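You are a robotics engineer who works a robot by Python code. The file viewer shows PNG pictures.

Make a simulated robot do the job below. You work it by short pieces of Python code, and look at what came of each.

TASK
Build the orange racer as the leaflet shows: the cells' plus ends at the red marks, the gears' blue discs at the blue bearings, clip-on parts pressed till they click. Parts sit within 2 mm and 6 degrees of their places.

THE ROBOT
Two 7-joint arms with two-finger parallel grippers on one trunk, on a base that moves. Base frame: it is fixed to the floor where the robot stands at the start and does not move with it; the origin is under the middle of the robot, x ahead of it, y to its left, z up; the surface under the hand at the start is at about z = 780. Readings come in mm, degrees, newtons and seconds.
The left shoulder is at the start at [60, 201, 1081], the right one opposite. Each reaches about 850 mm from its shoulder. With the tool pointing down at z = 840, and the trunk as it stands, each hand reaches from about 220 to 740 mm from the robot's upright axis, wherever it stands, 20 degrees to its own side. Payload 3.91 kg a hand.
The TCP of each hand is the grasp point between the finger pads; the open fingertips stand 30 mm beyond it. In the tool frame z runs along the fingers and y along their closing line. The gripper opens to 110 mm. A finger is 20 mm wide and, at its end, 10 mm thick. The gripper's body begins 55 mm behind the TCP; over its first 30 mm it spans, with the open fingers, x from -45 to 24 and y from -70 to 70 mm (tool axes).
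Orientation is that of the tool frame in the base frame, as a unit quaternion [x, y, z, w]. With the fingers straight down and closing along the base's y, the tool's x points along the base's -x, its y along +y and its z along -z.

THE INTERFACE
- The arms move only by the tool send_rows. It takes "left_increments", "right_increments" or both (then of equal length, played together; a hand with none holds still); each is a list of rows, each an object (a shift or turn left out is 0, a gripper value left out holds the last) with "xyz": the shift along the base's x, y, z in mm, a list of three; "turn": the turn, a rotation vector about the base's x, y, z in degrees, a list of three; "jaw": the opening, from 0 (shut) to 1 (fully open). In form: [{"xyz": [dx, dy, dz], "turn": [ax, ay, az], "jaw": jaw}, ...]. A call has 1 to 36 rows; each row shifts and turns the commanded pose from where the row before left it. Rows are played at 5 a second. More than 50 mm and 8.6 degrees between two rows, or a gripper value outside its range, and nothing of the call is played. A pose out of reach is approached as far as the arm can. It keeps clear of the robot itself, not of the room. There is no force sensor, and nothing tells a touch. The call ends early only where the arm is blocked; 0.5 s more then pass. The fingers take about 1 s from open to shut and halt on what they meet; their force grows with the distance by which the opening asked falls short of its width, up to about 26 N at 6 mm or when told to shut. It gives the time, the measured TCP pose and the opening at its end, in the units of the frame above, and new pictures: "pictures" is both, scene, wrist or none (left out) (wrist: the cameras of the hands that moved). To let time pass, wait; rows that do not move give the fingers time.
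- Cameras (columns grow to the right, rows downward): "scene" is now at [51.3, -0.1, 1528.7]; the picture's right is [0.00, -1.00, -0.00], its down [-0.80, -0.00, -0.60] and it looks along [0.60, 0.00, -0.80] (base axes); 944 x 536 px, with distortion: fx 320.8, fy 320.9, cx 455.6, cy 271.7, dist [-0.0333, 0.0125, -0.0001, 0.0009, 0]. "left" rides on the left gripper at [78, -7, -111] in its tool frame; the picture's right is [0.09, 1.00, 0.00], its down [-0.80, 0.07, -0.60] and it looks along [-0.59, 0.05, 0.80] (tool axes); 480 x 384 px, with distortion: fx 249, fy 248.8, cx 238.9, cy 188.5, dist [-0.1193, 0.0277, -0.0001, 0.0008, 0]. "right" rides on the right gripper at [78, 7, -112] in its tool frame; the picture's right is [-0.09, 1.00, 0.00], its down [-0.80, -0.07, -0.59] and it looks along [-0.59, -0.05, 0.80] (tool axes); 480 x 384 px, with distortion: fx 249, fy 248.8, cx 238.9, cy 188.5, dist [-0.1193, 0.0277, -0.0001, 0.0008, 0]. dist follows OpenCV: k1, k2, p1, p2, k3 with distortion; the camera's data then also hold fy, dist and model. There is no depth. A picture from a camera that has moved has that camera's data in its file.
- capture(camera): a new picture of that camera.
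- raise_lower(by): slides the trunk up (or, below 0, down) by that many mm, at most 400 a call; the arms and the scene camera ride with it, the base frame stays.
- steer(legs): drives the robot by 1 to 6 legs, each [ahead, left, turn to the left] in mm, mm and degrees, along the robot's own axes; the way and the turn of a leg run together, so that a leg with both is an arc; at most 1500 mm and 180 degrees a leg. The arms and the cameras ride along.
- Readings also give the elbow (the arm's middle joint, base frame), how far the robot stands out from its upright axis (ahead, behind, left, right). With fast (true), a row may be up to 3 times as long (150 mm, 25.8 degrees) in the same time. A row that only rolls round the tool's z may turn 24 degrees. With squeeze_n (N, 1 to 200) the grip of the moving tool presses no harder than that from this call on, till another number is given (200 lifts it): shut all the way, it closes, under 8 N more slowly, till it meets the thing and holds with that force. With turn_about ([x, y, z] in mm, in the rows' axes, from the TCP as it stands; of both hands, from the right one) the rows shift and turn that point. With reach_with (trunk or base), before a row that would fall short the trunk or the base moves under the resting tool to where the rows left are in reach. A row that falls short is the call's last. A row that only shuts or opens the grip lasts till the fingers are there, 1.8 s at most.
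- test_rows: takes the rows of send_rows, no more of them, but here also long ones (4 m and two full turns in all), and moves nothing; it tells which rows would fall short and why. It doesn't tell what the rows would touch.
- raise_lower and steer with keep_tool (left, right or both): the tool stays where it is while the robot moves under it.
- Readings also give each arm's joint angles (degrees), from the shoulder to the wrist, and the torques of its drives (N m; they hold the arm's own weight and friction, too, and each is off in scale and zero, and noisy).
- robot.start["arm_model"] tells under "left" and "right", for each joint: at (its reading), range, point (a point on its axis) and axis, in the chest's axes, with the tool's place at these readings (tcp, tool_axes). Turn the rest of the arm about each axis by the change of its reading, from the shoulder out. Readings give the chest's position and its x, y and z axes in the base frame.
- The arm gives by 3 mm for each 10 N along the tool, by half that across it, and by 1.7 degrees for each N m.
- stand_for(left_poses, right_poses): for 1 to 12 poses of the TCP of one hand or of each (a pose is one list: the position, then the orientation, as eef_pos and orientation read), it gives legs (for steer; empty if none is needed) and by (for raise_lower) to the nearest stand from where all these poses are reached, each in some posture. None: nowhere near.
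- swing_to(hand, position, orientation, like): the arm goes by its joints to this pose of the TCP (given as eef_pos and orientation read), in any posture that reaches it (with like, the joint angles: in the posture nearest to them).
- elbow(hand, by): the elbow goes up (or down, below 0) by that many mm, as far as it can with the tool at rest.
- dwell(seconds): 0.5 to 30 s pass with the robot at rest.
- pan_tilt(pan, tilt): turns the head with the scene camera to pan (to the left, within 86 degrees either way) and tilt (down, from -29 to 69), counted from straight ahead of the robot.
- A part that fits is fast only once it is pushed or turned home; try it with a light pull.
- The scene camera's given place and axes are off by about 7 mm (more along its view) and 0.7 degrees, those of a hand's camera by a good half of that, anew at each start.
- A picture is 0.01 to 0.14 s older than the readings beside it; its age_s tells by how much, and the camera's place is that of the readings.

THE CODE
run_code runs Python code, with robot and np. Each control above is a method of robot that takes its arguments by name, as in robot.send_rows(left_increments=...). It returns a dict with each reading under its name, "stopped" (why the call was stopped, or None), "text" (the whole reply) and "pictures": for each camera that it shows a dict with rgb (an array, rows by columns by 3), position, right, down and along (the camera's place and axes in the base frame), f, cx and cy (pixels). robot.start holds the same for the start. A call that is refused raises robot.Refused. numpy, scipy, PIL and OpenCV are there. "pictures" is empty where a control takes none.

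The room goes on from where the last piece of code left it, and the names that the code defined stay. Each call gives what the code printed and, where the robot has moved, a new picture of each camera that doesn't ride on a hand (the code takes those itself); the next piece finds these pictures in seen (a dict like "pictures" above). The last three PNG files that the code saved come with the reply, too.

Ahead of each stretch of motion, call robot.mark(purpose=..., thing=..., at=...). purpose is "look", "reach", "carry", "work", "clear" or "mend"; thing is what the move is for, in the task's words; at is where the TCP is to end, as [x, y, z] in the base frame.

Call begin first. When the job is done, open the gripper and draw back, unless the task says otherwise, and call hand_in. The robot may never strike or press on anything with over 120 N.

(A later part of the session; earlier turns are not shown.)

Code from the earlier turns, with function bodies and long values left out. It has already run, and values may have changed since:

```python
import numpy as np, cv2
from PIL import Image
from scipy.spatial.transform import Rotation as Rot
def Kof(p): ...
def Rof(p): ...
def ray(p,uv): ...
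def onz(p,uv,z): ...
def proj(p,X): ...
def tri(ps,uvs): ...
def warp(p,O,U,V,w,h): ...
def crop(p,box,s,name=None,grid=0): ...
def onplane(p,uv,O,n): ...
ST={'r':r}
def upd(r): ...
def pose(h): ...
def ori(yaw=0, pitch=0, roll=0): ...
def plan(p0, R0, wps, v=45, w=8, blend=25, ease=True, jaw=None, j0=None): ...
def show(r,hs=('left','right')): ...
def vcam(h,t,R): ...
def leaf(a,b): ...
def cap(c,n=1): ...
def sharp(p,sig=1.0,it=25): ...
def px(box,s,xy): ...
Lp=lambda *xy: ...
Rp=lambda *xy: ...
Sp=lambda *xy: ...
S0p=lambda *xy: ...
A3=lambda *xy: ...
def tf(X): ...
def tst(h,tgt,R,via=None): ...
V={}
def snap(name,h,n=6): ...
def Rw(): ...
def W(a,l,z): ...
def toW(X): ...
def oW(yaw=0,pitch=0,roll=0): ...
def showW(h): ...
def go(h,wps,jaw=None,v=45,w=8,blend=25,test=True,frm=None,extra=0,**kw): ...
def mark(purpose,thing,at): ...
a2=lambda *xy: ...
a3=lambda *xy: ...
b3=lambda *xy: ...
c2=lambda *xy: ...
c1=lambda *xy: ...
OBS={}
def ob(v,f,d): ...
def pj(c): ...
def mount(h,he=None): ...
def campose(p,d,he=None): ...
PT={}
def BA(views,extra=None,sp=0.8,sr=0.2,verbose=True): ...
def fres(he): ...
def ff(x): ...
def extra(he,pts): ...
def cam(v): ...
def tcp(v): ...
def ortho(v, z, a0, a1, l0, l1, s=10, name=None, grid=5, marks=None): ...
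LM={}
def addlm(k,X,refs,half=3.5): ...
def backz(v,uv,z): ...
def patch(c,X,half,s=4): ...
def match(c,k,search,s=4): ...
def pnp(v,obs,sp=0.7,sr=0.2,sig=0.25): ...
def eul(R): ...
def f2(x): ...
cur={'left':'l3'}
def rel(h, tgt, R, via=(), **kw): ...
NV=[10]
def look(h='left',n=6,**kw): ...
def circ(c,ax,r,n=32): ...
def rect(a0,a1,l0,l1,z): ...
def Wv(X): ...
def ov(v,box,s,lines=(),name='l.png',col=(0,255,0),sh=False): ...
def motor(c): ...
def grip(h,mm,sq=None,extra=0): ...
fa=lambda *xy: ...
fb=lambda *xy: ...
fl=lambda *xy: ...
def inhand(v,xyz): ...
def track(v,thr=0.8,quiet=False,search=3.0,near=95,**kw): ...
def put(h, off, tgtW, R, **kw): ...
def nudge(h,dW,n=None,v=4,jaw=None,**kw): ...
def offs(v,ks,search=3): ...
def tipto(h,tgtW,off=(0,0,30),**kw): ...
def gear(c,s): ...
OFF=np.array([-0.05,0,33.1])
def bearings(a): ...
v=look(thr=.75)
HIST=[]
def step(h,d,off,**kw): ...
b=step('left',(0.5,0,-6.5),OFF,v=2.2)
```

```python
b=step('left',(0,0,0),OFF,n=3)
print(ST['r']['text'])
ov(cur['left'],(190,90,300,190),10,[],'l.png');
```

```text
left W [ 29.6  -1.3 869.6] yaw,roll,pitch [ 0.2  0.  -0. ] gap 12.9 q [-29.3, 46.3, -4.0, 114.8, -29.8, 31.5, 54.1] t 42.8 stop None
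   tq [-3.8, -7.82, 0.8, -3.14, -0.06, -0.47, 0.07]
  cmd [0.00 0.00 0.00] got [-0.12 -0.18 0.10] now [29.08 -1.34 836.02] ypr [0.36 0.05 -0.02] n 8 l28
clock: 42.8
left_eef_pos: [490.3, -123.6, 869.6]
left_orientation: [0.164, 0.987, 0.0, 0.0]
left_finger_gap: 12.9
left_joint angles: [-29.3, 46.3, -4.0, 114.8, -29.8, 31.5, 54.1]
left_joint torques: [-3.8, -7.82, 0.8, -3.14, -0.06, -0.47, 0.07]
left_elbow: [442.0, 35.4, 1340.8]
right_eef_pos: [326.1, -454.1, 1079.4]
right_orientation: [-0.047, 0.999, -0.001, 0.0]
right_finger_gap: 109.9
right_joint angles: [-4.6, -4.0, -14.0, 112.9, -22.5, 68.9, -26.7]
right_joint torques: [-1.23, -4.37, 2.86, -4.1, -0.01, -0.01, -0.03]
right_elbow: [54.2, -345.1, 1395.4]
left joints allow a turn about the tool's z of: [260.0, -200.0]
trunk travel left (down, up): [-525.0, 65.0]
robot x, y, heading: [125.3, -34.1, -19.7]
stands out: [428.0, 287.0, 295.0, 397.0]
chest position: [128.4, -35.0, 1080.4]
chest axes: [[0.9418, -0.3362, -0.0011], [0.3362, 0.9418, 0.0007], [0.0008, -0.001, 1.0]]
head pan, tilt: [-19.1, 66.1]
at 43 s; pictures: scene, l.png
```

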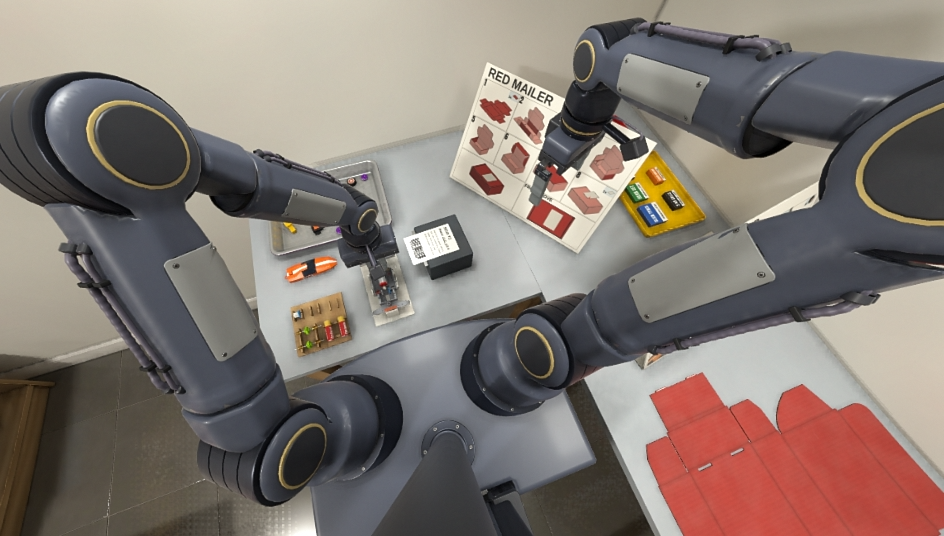

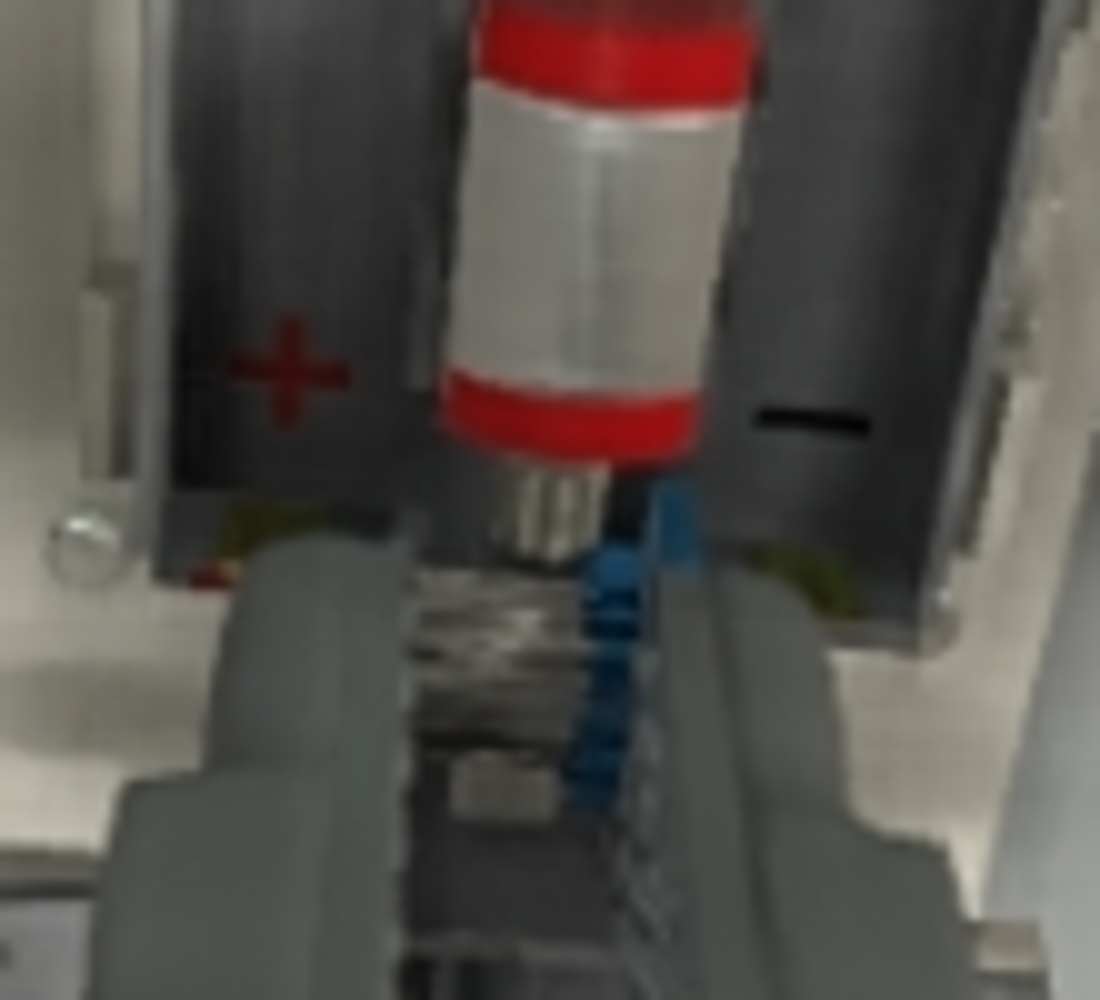

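```python
b=step('left',(-0.5,1.2,0),OFF)
```

```text
left W [ 29.5  -1.2 869.6] yaw,roll,pitch [ 0.1 -0.1  0.1] gap 12.9 q [-29.3, 46.3, -4.0, 114.9, -29.8, 31.3, 54.2] t 43.2 stop None
   tq [-2.75, -8.41, 0.12, -1.83, -0.12, 0.16, 0.01]
  cmd [-0.50 1.20 0.00] got [-0.05 -0.08 0.00] now [29.04 -1.42 836.02] ypr [0.28 -0.04 0.09] n 8 l29
at 43 s; pictures: scene
```

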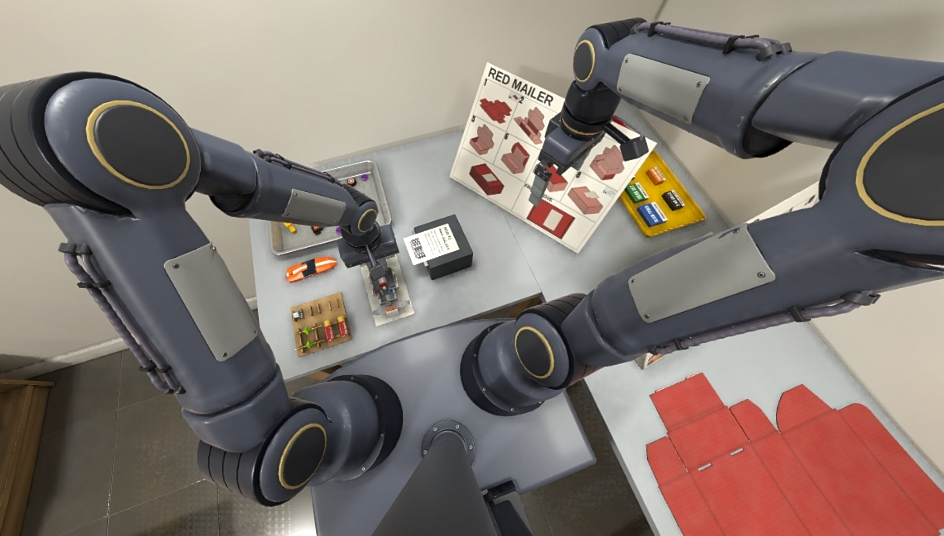

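```python
b=step('left',(0,0,2.5),OFF)
ov(cur['left'],(190,90,300,190),10,gear(b,1)+bearings(28.5),'l.png');
```

```text
left W [ 28.6   0.9 870.6] yaw,roll,pitch [0.2 0.  0.1] gap 12.9 q [-29.3, 46.1, -4.1, 115.1, -29.8, 31.3, 54.2] t 43.7 stop None
   tq [-4.04, -9.19, 0.98, -2.8, 0.04, -0.03, 0.03]
  cmd [0.00 0.00 2.50] got [-0.46 0.89 0.38] now [28.58 -0.53 836.40] ypr [0.33 -0.01 0.11] n 9 l30
at 44 s; pictures: scene, l.png
```

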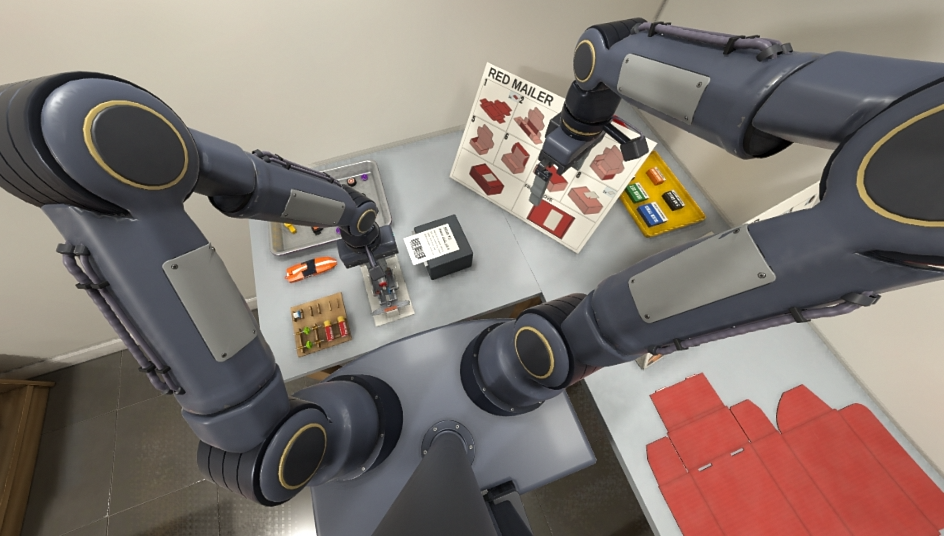

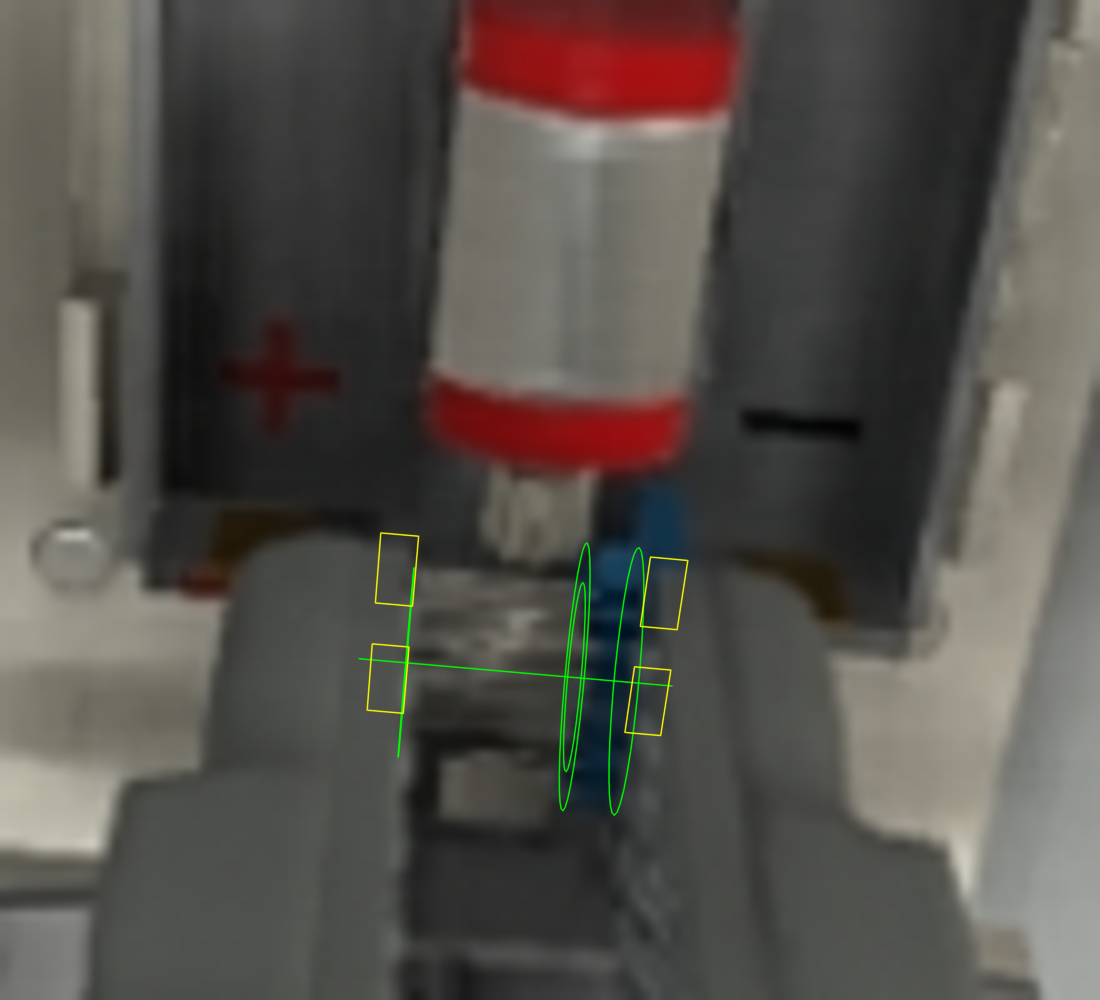

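```python
b=step('left',(0,0.8,-3.0),OFF,v=1.6)
```

```text
left W [ 28.6   1.3 866.5] yaw,roll,pitch [-0.1 -0.1  0. ] gap 12.9 q [-29.1, 46.4, -4.4, 115.3, -30.1, 30.7, 54.1] t 44.3 stop None
   tq [-3.37, -8.92, 0.66, -3.25, -0.09, 0.01, -0.02]
  cmd [0.00 0.80 -3.00] got [-0.13 1.29 -2.98] now [28.44 0.76 833.42] ypr [-0.05 -0.09 0.01] n 8 l31
at 44 s; pictures: scene
```

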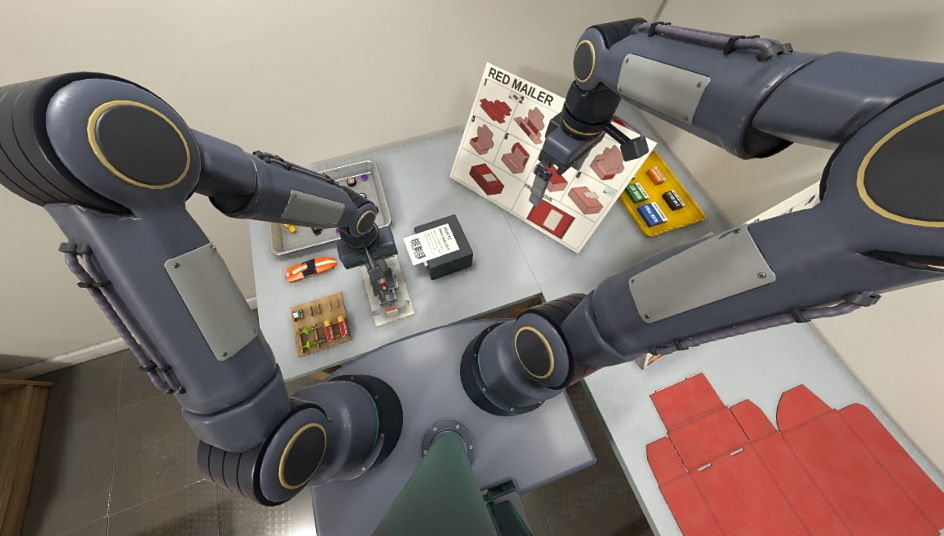

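```python
b=step('left',(0,-0.3,-4.2),OFF,v=1.5)
ov(cur['left'],(190,90,300,190),10,gear(b,1)+bearings(28.5),'l.png');
```

```text
left W [ 28.7   1.  864.9] yaw,roll,pitch [0.2 0.  0.1] gap 12.9 q [-29.3, 46.9, -4.6, 115.1, -30.2, 30.5, 54.4] t 45.2 stop None
   tq [-3.46, -6.99, 0.93, -2.65, 0.08, -0.35, 0.02]
  cmd [0.00 -0.30 -4.20] got [-0.10 -0.10 -2.00] now [28.34 0.65 831.43] ypr [0.04 0.08 0.12] n 9 l32
at 45 s; pictures: scene, l.png
```

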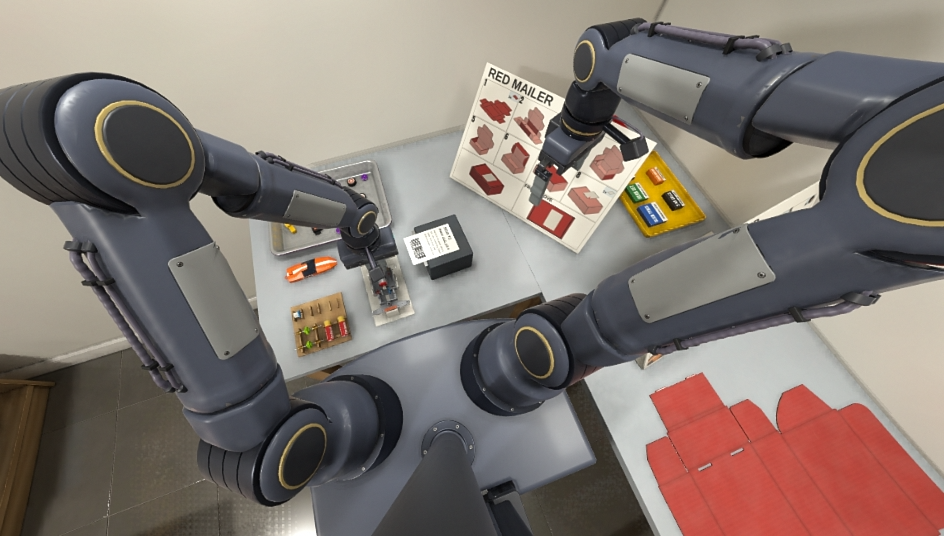

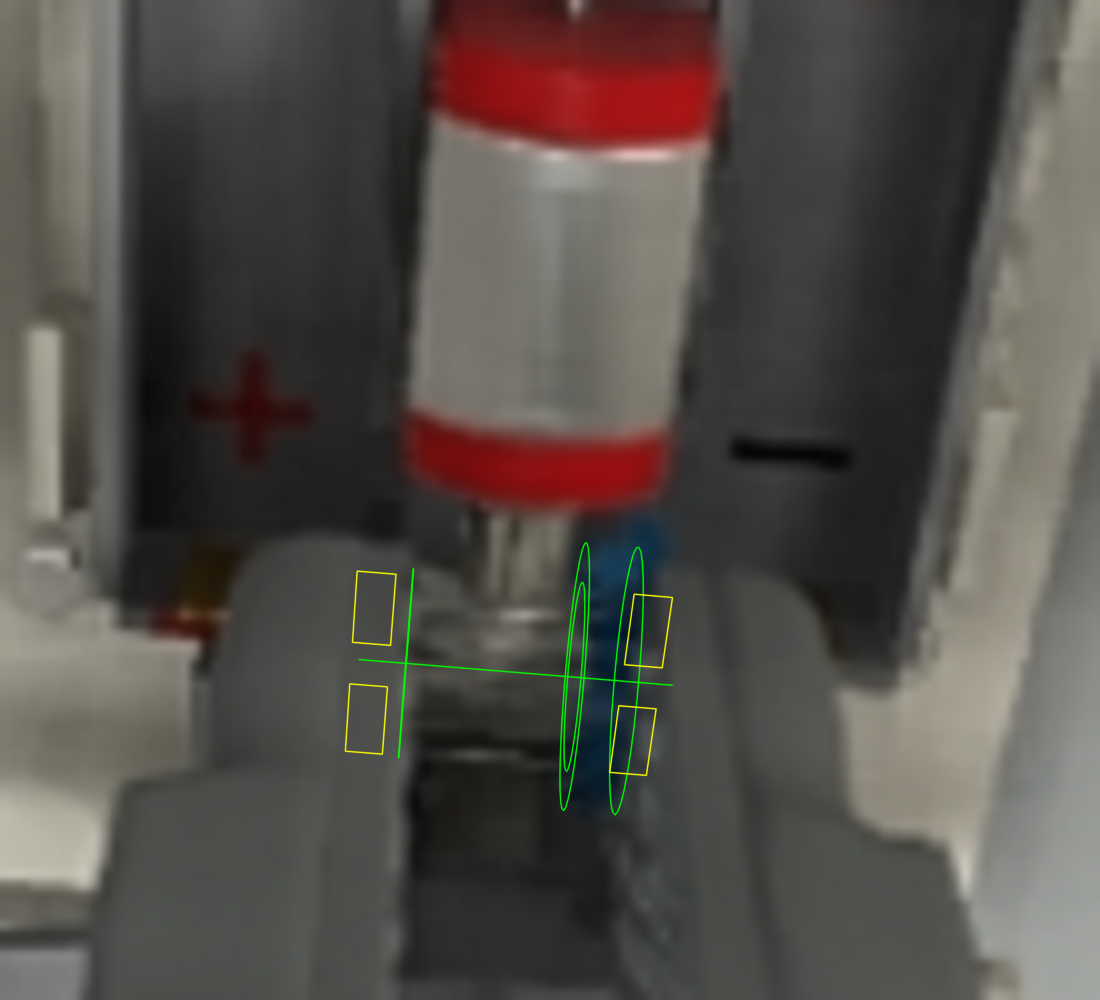

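```python
mark('clear','gear',W(28.5,0,885))
r=upd(robot.send_rows(left_increments=[{'xyz':[0,0,1.5]},{'jaw':20/110}])); showW('left')
v=look(thr=.75)
A=ov(v,(190,90,300,190),8,[],None); B=ov(v,(190,90,300,190),8,gear((28.5,0.3,830),1)+bearings(28.5),None)
Image.fromarray(np.hstack([A,B])).save('l.png')
```

```text
left W [ 29.3   1.2 863.2] yaw,roll,pitch [0.2 0.1 0.1] gap 19.8 q [-29.4, 47.0, -4.6, 115.1, -30.1, 30.5, 54.4] t 46.1 stop None
l33 tip [28.40 1.22 833.54] ypr [0.60 0.15 0.01] sd [0.08 0.10 0.28] d [-0.90 0.22 0.34 0.05 0.08 0.43] n 9 bad [] rms [0.18]
at 46 s; pictures: scene, l.png
```

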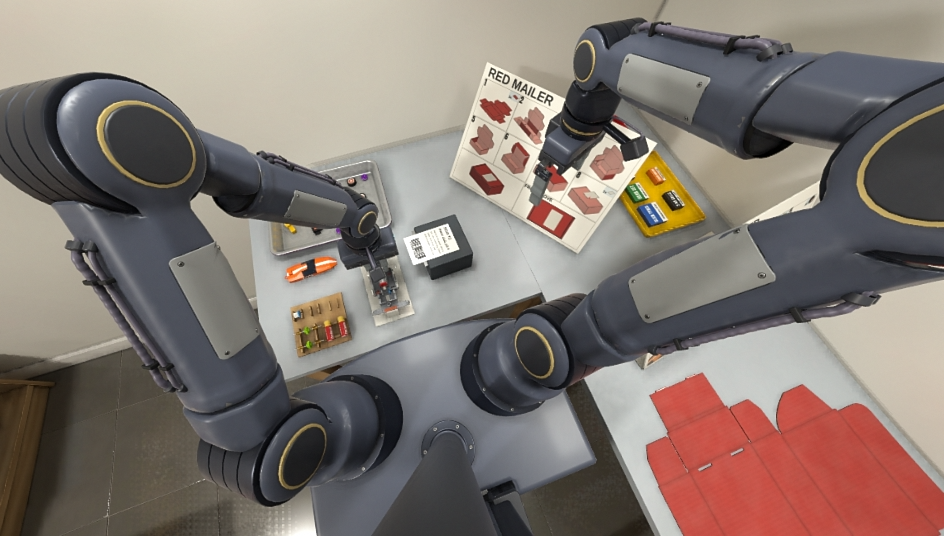

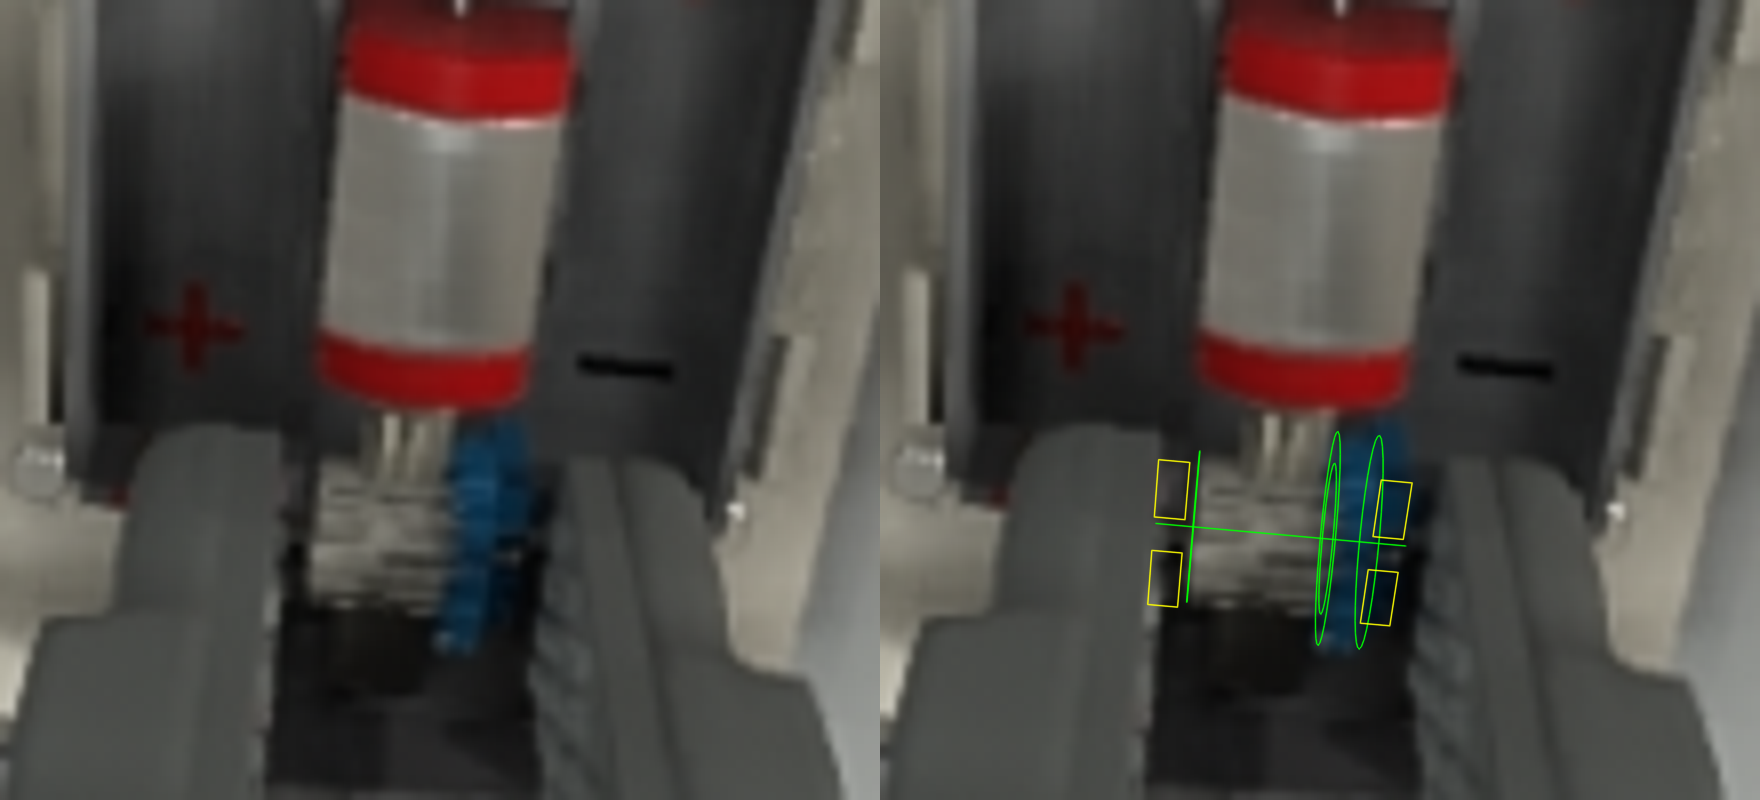

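```python
mark('reach','gear',W(-0.9,214.2,838))
R=oW(0)
rel('left',W(0,105,875),R,via=[(W(28.5,0.5,893),R)],v=35,blend=20)
v=look(thr=.75)
ls=gear((28.5,0.3,830),1)+bearings(28.5)+motor((0,0,830.2))
A=ov(v,(50,90,160,200),8,[],None); B=ov(v,(50,90,160,200),8,ls,None)
Image.fromarray(np.hstack([A,B])).save('l.png')
```

```text
left W [ -0.5 105.7 878.8] yaw,roll,pitch [-0.4 -0.5  0.3] gap 19.8 q [-18.8, 34.1, -9.2, 128.6, -34.9, 25.1, 43.8] t 47.5 stop None
l34 tip [-1.59 105.26 847.38] ypr [-0.22 -0.57 0.11] sd [0.09 0.12 0.08] d [-1.10 0.23 -1.42 0.03 0.21 0.17] n 23 bad ['minL', 'h1Rn'] rms [0.32]
at 48 s; pictures: scene, l.png
```

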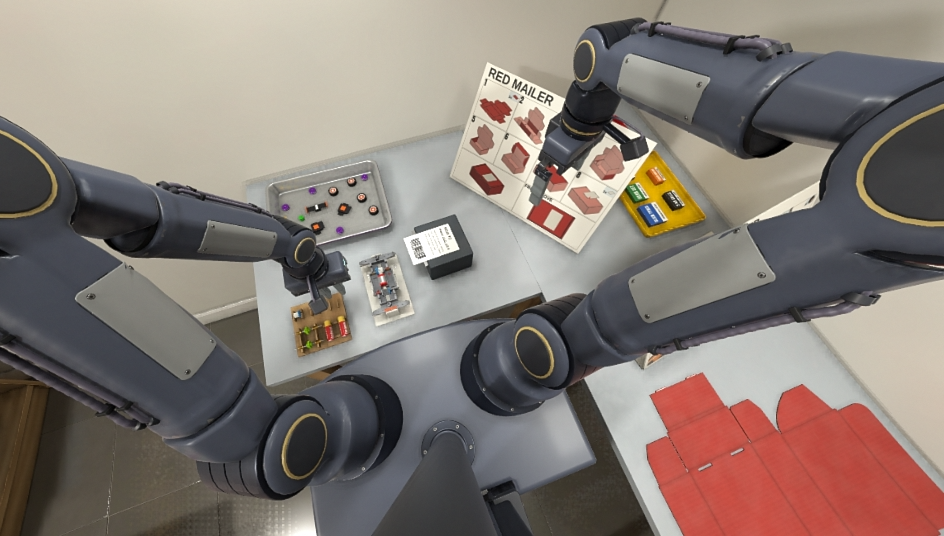

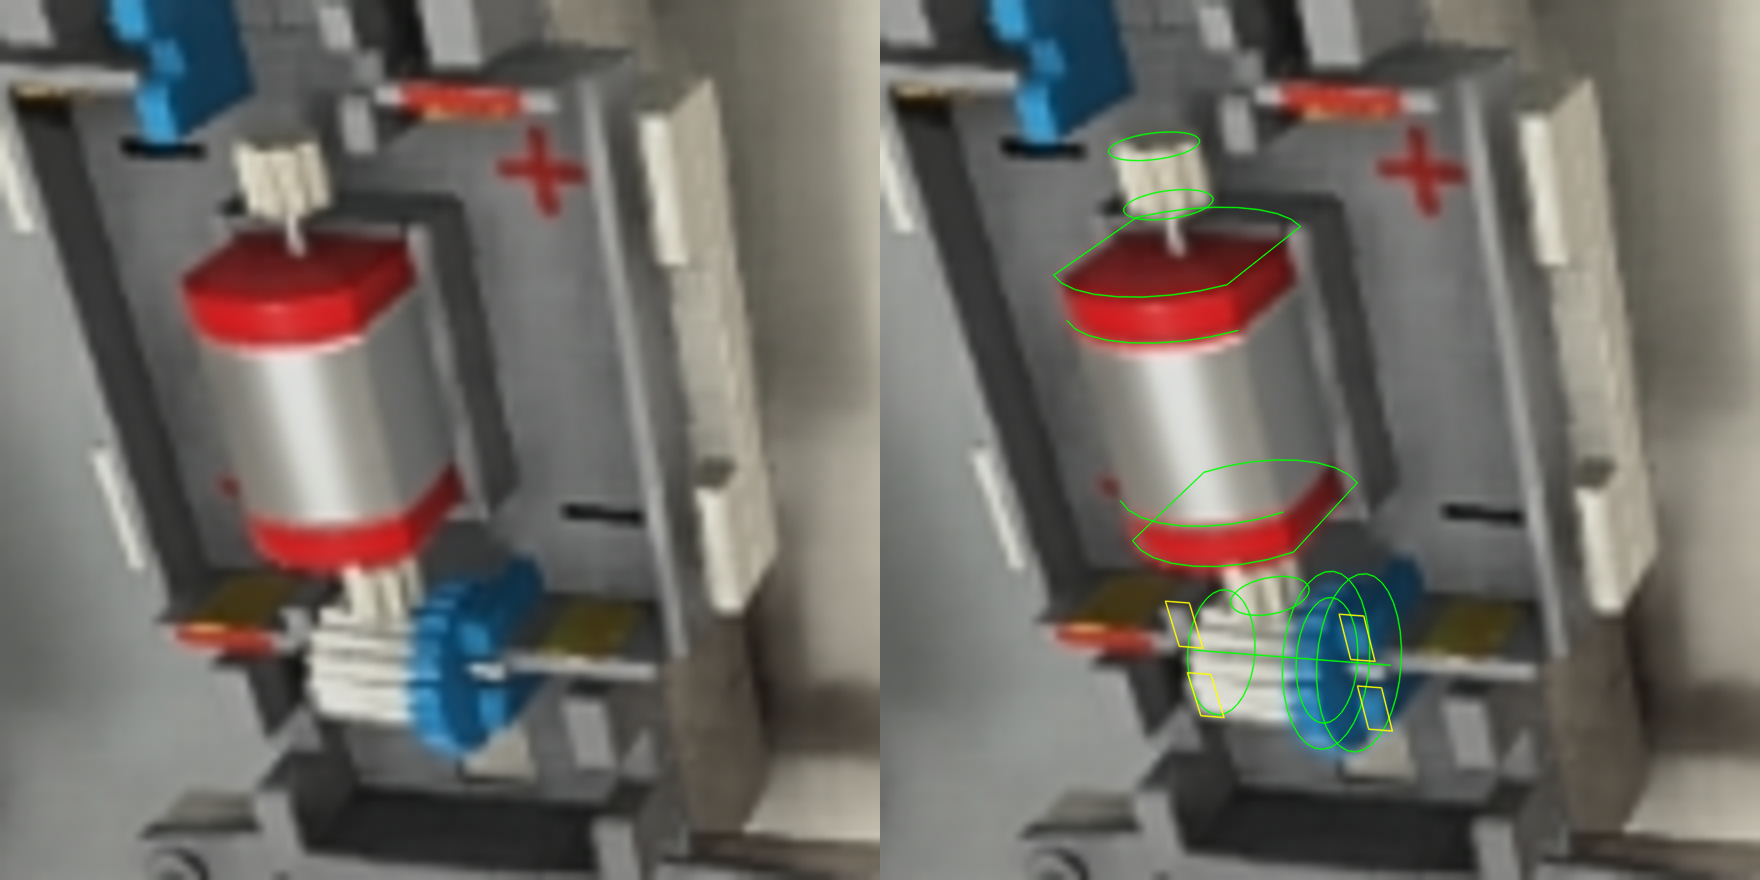

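```python
rel('left',W(-0.9,214.2,838),R,via=[(W(-0.9,214.2,868),R)],v=30,blend=20)
v=look(thr=.75)
ov(v,(130,0,340,200),7,gear((-0.9,214.2,794),-1),'l.png');
```

```text
left W [ -0.1 214.1 834.6] yaw,roll,pitch [-0.4  0.3 -0.2] gap 19.8 q [0.2, 36.0, -14.0, 127.8, -42.5, 17.5, 29.6] t 49.1 stop None
l35 tip [0.06 213.51 803.65] ypr [-0.38 0.38 -0.23] sd [0.18 0.10 0.44] d [0.01 -0.83 -0.95 0.08 0.04 0.01] n 4 bad [] rms [0.17]
at 49 s; pictures: scene, l.png
```

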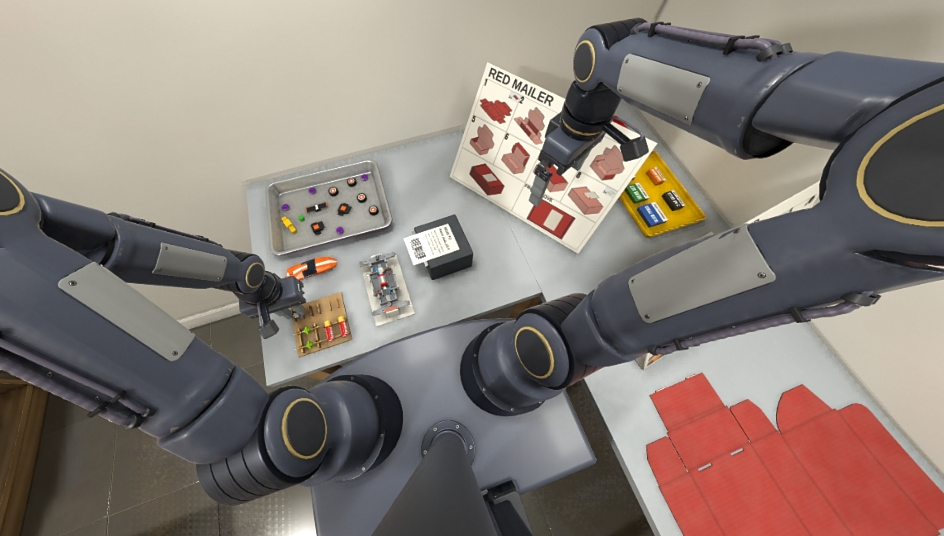

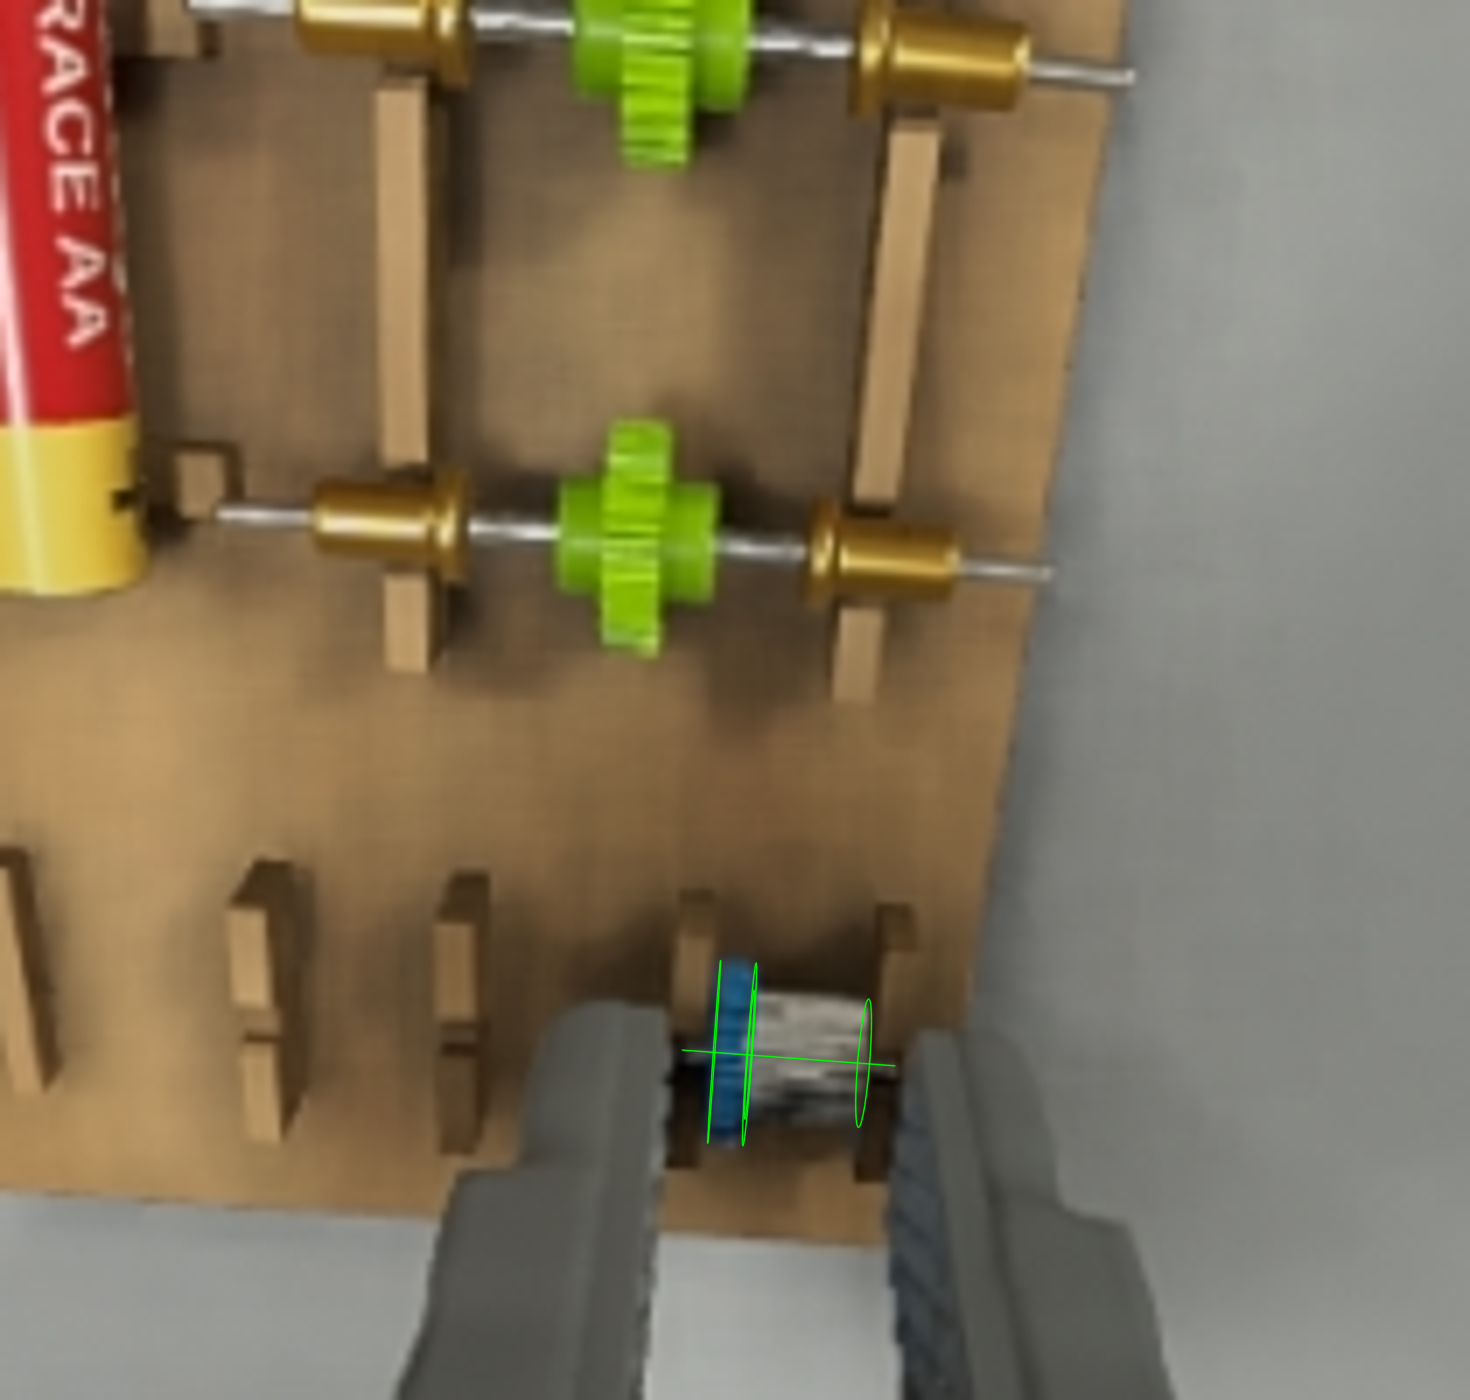

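```python
for k in ['h1Rn','h1Ln','h2Rn','h2Ln','h2Lf','ahRf','ahLf','brL']:
    if k in V['l35']['obs']: LM[k]['refs'].append('l35')
t,R=tcp('l35'); ACC={'left':[t+np.array([0,0,1.5]),oW(0)],'right':list(pose('right'))}
ERR={'left':[],'right':[]}
def send(h,rows,**kw):
    r=upd(robot.send_rows(**{h+'_increments':rows},**kw))
    for w in rows:
        ACC[h][0]=ACC[h][0]+np.array(w.get('xyz',(0,0,0)),float); ACC[h][1]=Rot.from_rotvec(w.get('turn',(0,0,0)),degrees=True)*ACC[h][1]
    if r['stopped']: print('STOPPED',r['stopped'])
    return r
def showW(h):
    p,R=pose(h); r=ST['r']
    print(h,'W',toW(p),'ypr',eul(R),'err',toW(p)-toW(ACC[h][0]),'gap',r[h+'_finger_gap'],'q',r[h+'_joint angles'],'tq',r[h+'_joint torques'],'t',r['clock'])
def go(h,wps,jaw=None,v=40,w=8,blend=25,frm=None,jaw_at=0,tail=(),**kw):
    p0,R0=frm if frm is not None else ACC[h]
    rows=plan(p0,R0,wps,v=v,w=w,blend=blend)
    if jaw is not None:
        for r_ in rows[jaw_at:]: r_['jaw']=jaw/110.
    rows+=list(tail)
    t=robot.test_rows(**{h+'_increments':rows[:36]})['text']
    if 'every row' not in t: print(t); raise RuntimeError('reach')
    for i in range(0,len(rows),36): r=send(h,rows[i:i+36],**kw)
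    showW(h); return r
def nudge(h,dW,n=None,v=4,jaw=None,turn=None,quiet=False,**kw):
    d=Rw().apply(np.array(dW,float)); n=n or max(1,int(np.ceil(np.linalg.norm(d)/v)))
    rows=[{'xyz':[float(x) for x in d/n]} for i in range(n)]
    for r_ in rows:
        if jaw is not None: r_['jaw']=jaw/110.
        if turn is not None: r_['turn']=[float(x) for x in Rw().apply(turn)/n]
    r=send(h,rows,**kw)
    if not quiet: showW(h)
    return r
def grip(h,mm,sq=None,extra=0):
    kw={} if sq is None else dict(squeeze_n=sq)
    r=send(h,[{'jaw':mm/110.}]+[{'xyz':[0.,0,0]}]*extra,**kw); showW(h); return r
def look(h='left',n=6,thr=.75,**kw):
    NV[0]+=1; v=h[0]+str(NV[0]); snap(v,h,n); cur[h]=v; track(v,thr=thr,**kw)
    t,R=tcp(v); e=np.r_[toW(t)-toW(ACC[h][0]),Rw().inv().apply((R*ACC[h][1].inv()).as_rotvec(degrees=True))]
    ERR[h].append((v,e)); V[v]['err']=e; return v
def step(h,d,off,**kw):
    a=inhand(cur[h],off); nudge(h,d,quiet=True,**kw); v=look(h,quiet=True); b=inhand(v,off)
    print(v,'cmd',f2(d),'got',f2(b-a),'now',f2(b),'ypr',f2(eul(tcp(v)[1])),'n',len(V[v]['obs']),'err',f2(V[v]['err'][:3]),'gap',V[v]['gap'],'tq',ST['r'][h+'_joint torques']); return b
TIP=np.array([0,0,30.])
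b=step('left',np.array((-0.9,214.2,796.9))-inhand('l35',TIP),TIP,v=2.5)
grip('left',0,9)
v=look()
t,R=tcp(v); OFF=R.inv().apply(W(-0.9,214.2,794)-t); print(f2(OFF)); OFF[1]=0
ov(v,(200,110,290,200),11,gear(inhand(v,OFF),-1),'l.png');
```

```text
l36 cmd [-0.96 0.69 -6.75] got [0.70 0.82 -4.88] now [0.76 214.33 798.77] ypr [-0.51 0.43 -0.14] n 4 err [1.61 0.10 0.37] gap 19.8 tq [-4.0, -7.87, 0.49, -0.99, -0.02, -0.15, 0.07]
left W [  1.3 215.1 828.7] ypr [-0.3  0.   0.1] err [2.1 1.1 0.3] gap 13.1 q [0.3, 36.9, -14.8, 127.8, -43.1, 16.0, 29.8] tq [-3.37, -7.58, 0.38, -0.94, -0.03, 0.08, 0.02] t 52.1
l37 tip [0.25 214.76 798.46] ypr [-0.45 0.13 -0.02] sd [0.17 0.09 0.42] d [-1.16 -0.05 -0.24 0.15 0.09 -0.17] n 4 bad [] rms [0.10]
[1.15 -0.58 34.45]
at 52 s; pictures: scene, l.png
```

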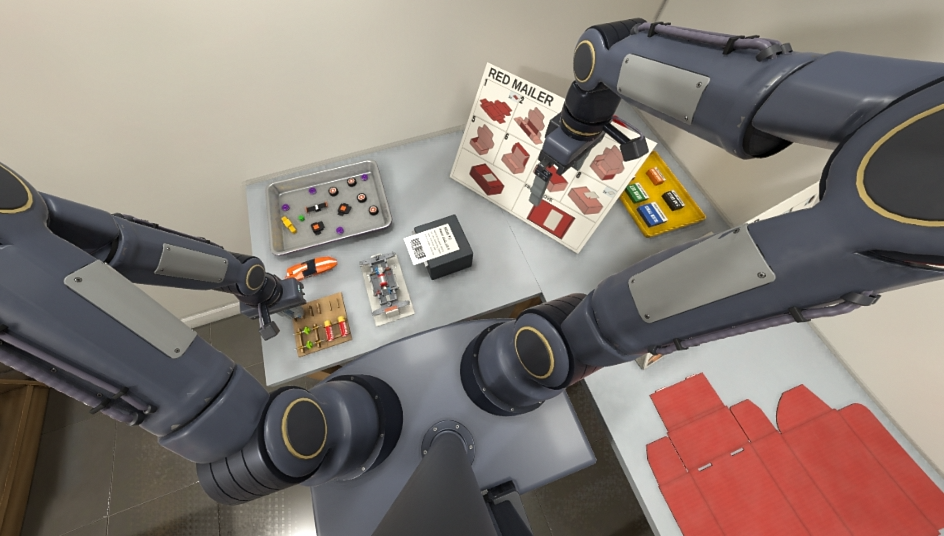

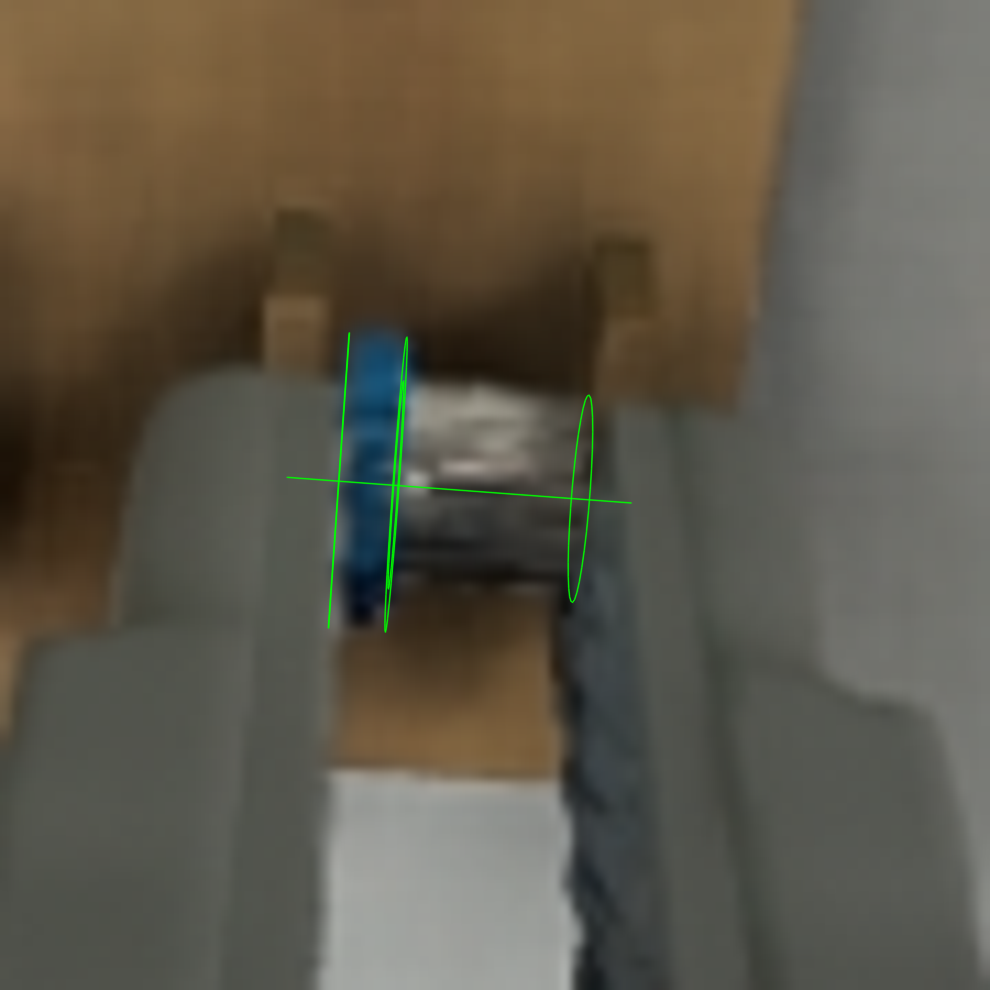

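```python
mark('mend','gear',W(-0.9,214.2,827))
send('left',[{'jaw':17/110},{'xyz':[float(x) for x in Rw().apply([-0.4,-0.2,-1.0])]},{'xyz':[float(x) for x in Rw().apply([-0.4,-0.2,-0.9])]}])
v=look()
```

```text
l38 tip [-1.27 214.50 798.55] ypr [-0.33 0.04 0.15] sd [0.20 0.12 0.52] d [-0.56 -0.02 -0.45 0.01 -0.04 -0.05] n 3 bad [] rms [0.27]
at 53 s; pictures: scene
```

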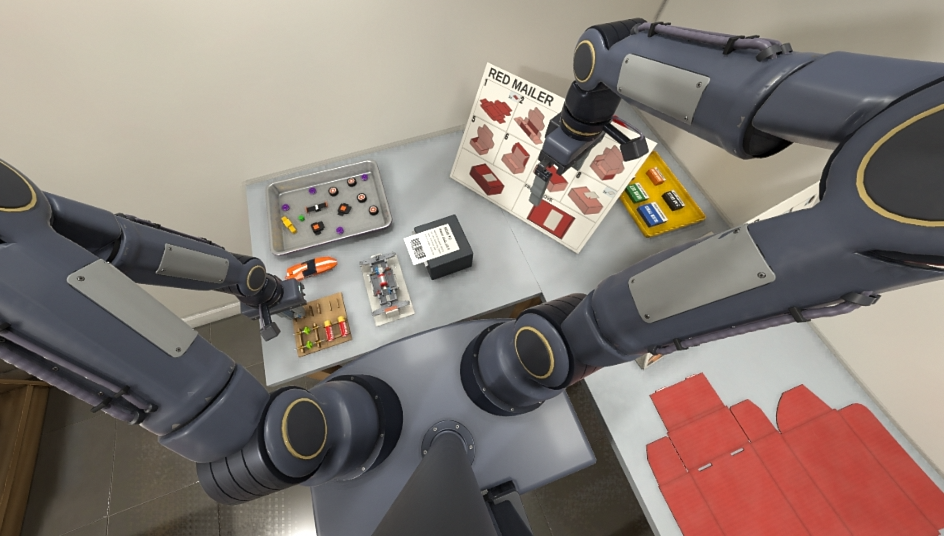

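```python
send('left',[{'xyz':[0,0,1.6]},{'jaw':0}]); showW('left')
v=look()
t,R=tcp(v); OFF=R.inv().apply(W(-0.9,214.2,794)-t); print(f2(OFF)); OFF[1]=0
mt,mR=mount('left'); OFF=mt+(OFF-mt)*(33.5-mt[2])/(OFF[2]-mt[2]); OFF[1]=0; print(f2(OFF))
mark('carry','gear',W(-28.3,0,863))
R=oW(0)
go('left',[(W(-0.9,214.2,885),R),(W(-28.3,0,897),R),(W(-28.3,0,848)-R.apply(OFF),R)],v=35)
v=look(); print(f2(inhand(v,OFF)),f2(V[v]['err']))
ov(v,(170,60,320,200),9,gear(inhand(v,OFF),-1)+bearings(-28.3),'l.png');
```

```text
left W [ -1.  215.1 829.5] ypr [-0.3  0.1  0.1] err [0.6 1.5 1.4] gap 13.0 q [0.0, 37.1, -15.1, 127.9, -43.2, 15.7, 30.0] tq [-3.59, -8.37, 0.47, -0.86, -0.01, 0.14, 0.05] t 54.1
l39 tip [-1.57 214.98 798.92] ypr [-0.17 0.11 0.09] sd [0.20 0.15 0.53] d [-0.67 0.09 -0.58 -0.02 0.01 0.11] n 2 bad [] rms [0.19]
[-0.67 -0.79 34.92]
[0.11 0.00 33.50]
left W [-28.   -1.3 883.4] ypr [-0.3  0.4 -0.2] err [ 0.2 -1.3  1.9] gap 13.0 q [-34.4, 41.4, -2.9, 124.7, -32.8, 29.1, 63.1] tq [-2.68, -8.1, 0.87, -2.84, 0.01, -0.18, -0.03] t 56.7
l40 tip [-28.22 -0.50 853.68] ypr [0.04 0.49 -0.22] sd [0.14 0.11 0.35] d [0.08 0.58 0.27 0.06 0.01 0.33] n 11 bad [] rms [0.20]
[-28.34 -0.47 850.18] [0.09 -0.75 2.17 0.49 0.22 0.04]
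at 57 s; pictures: scene, l.png
```

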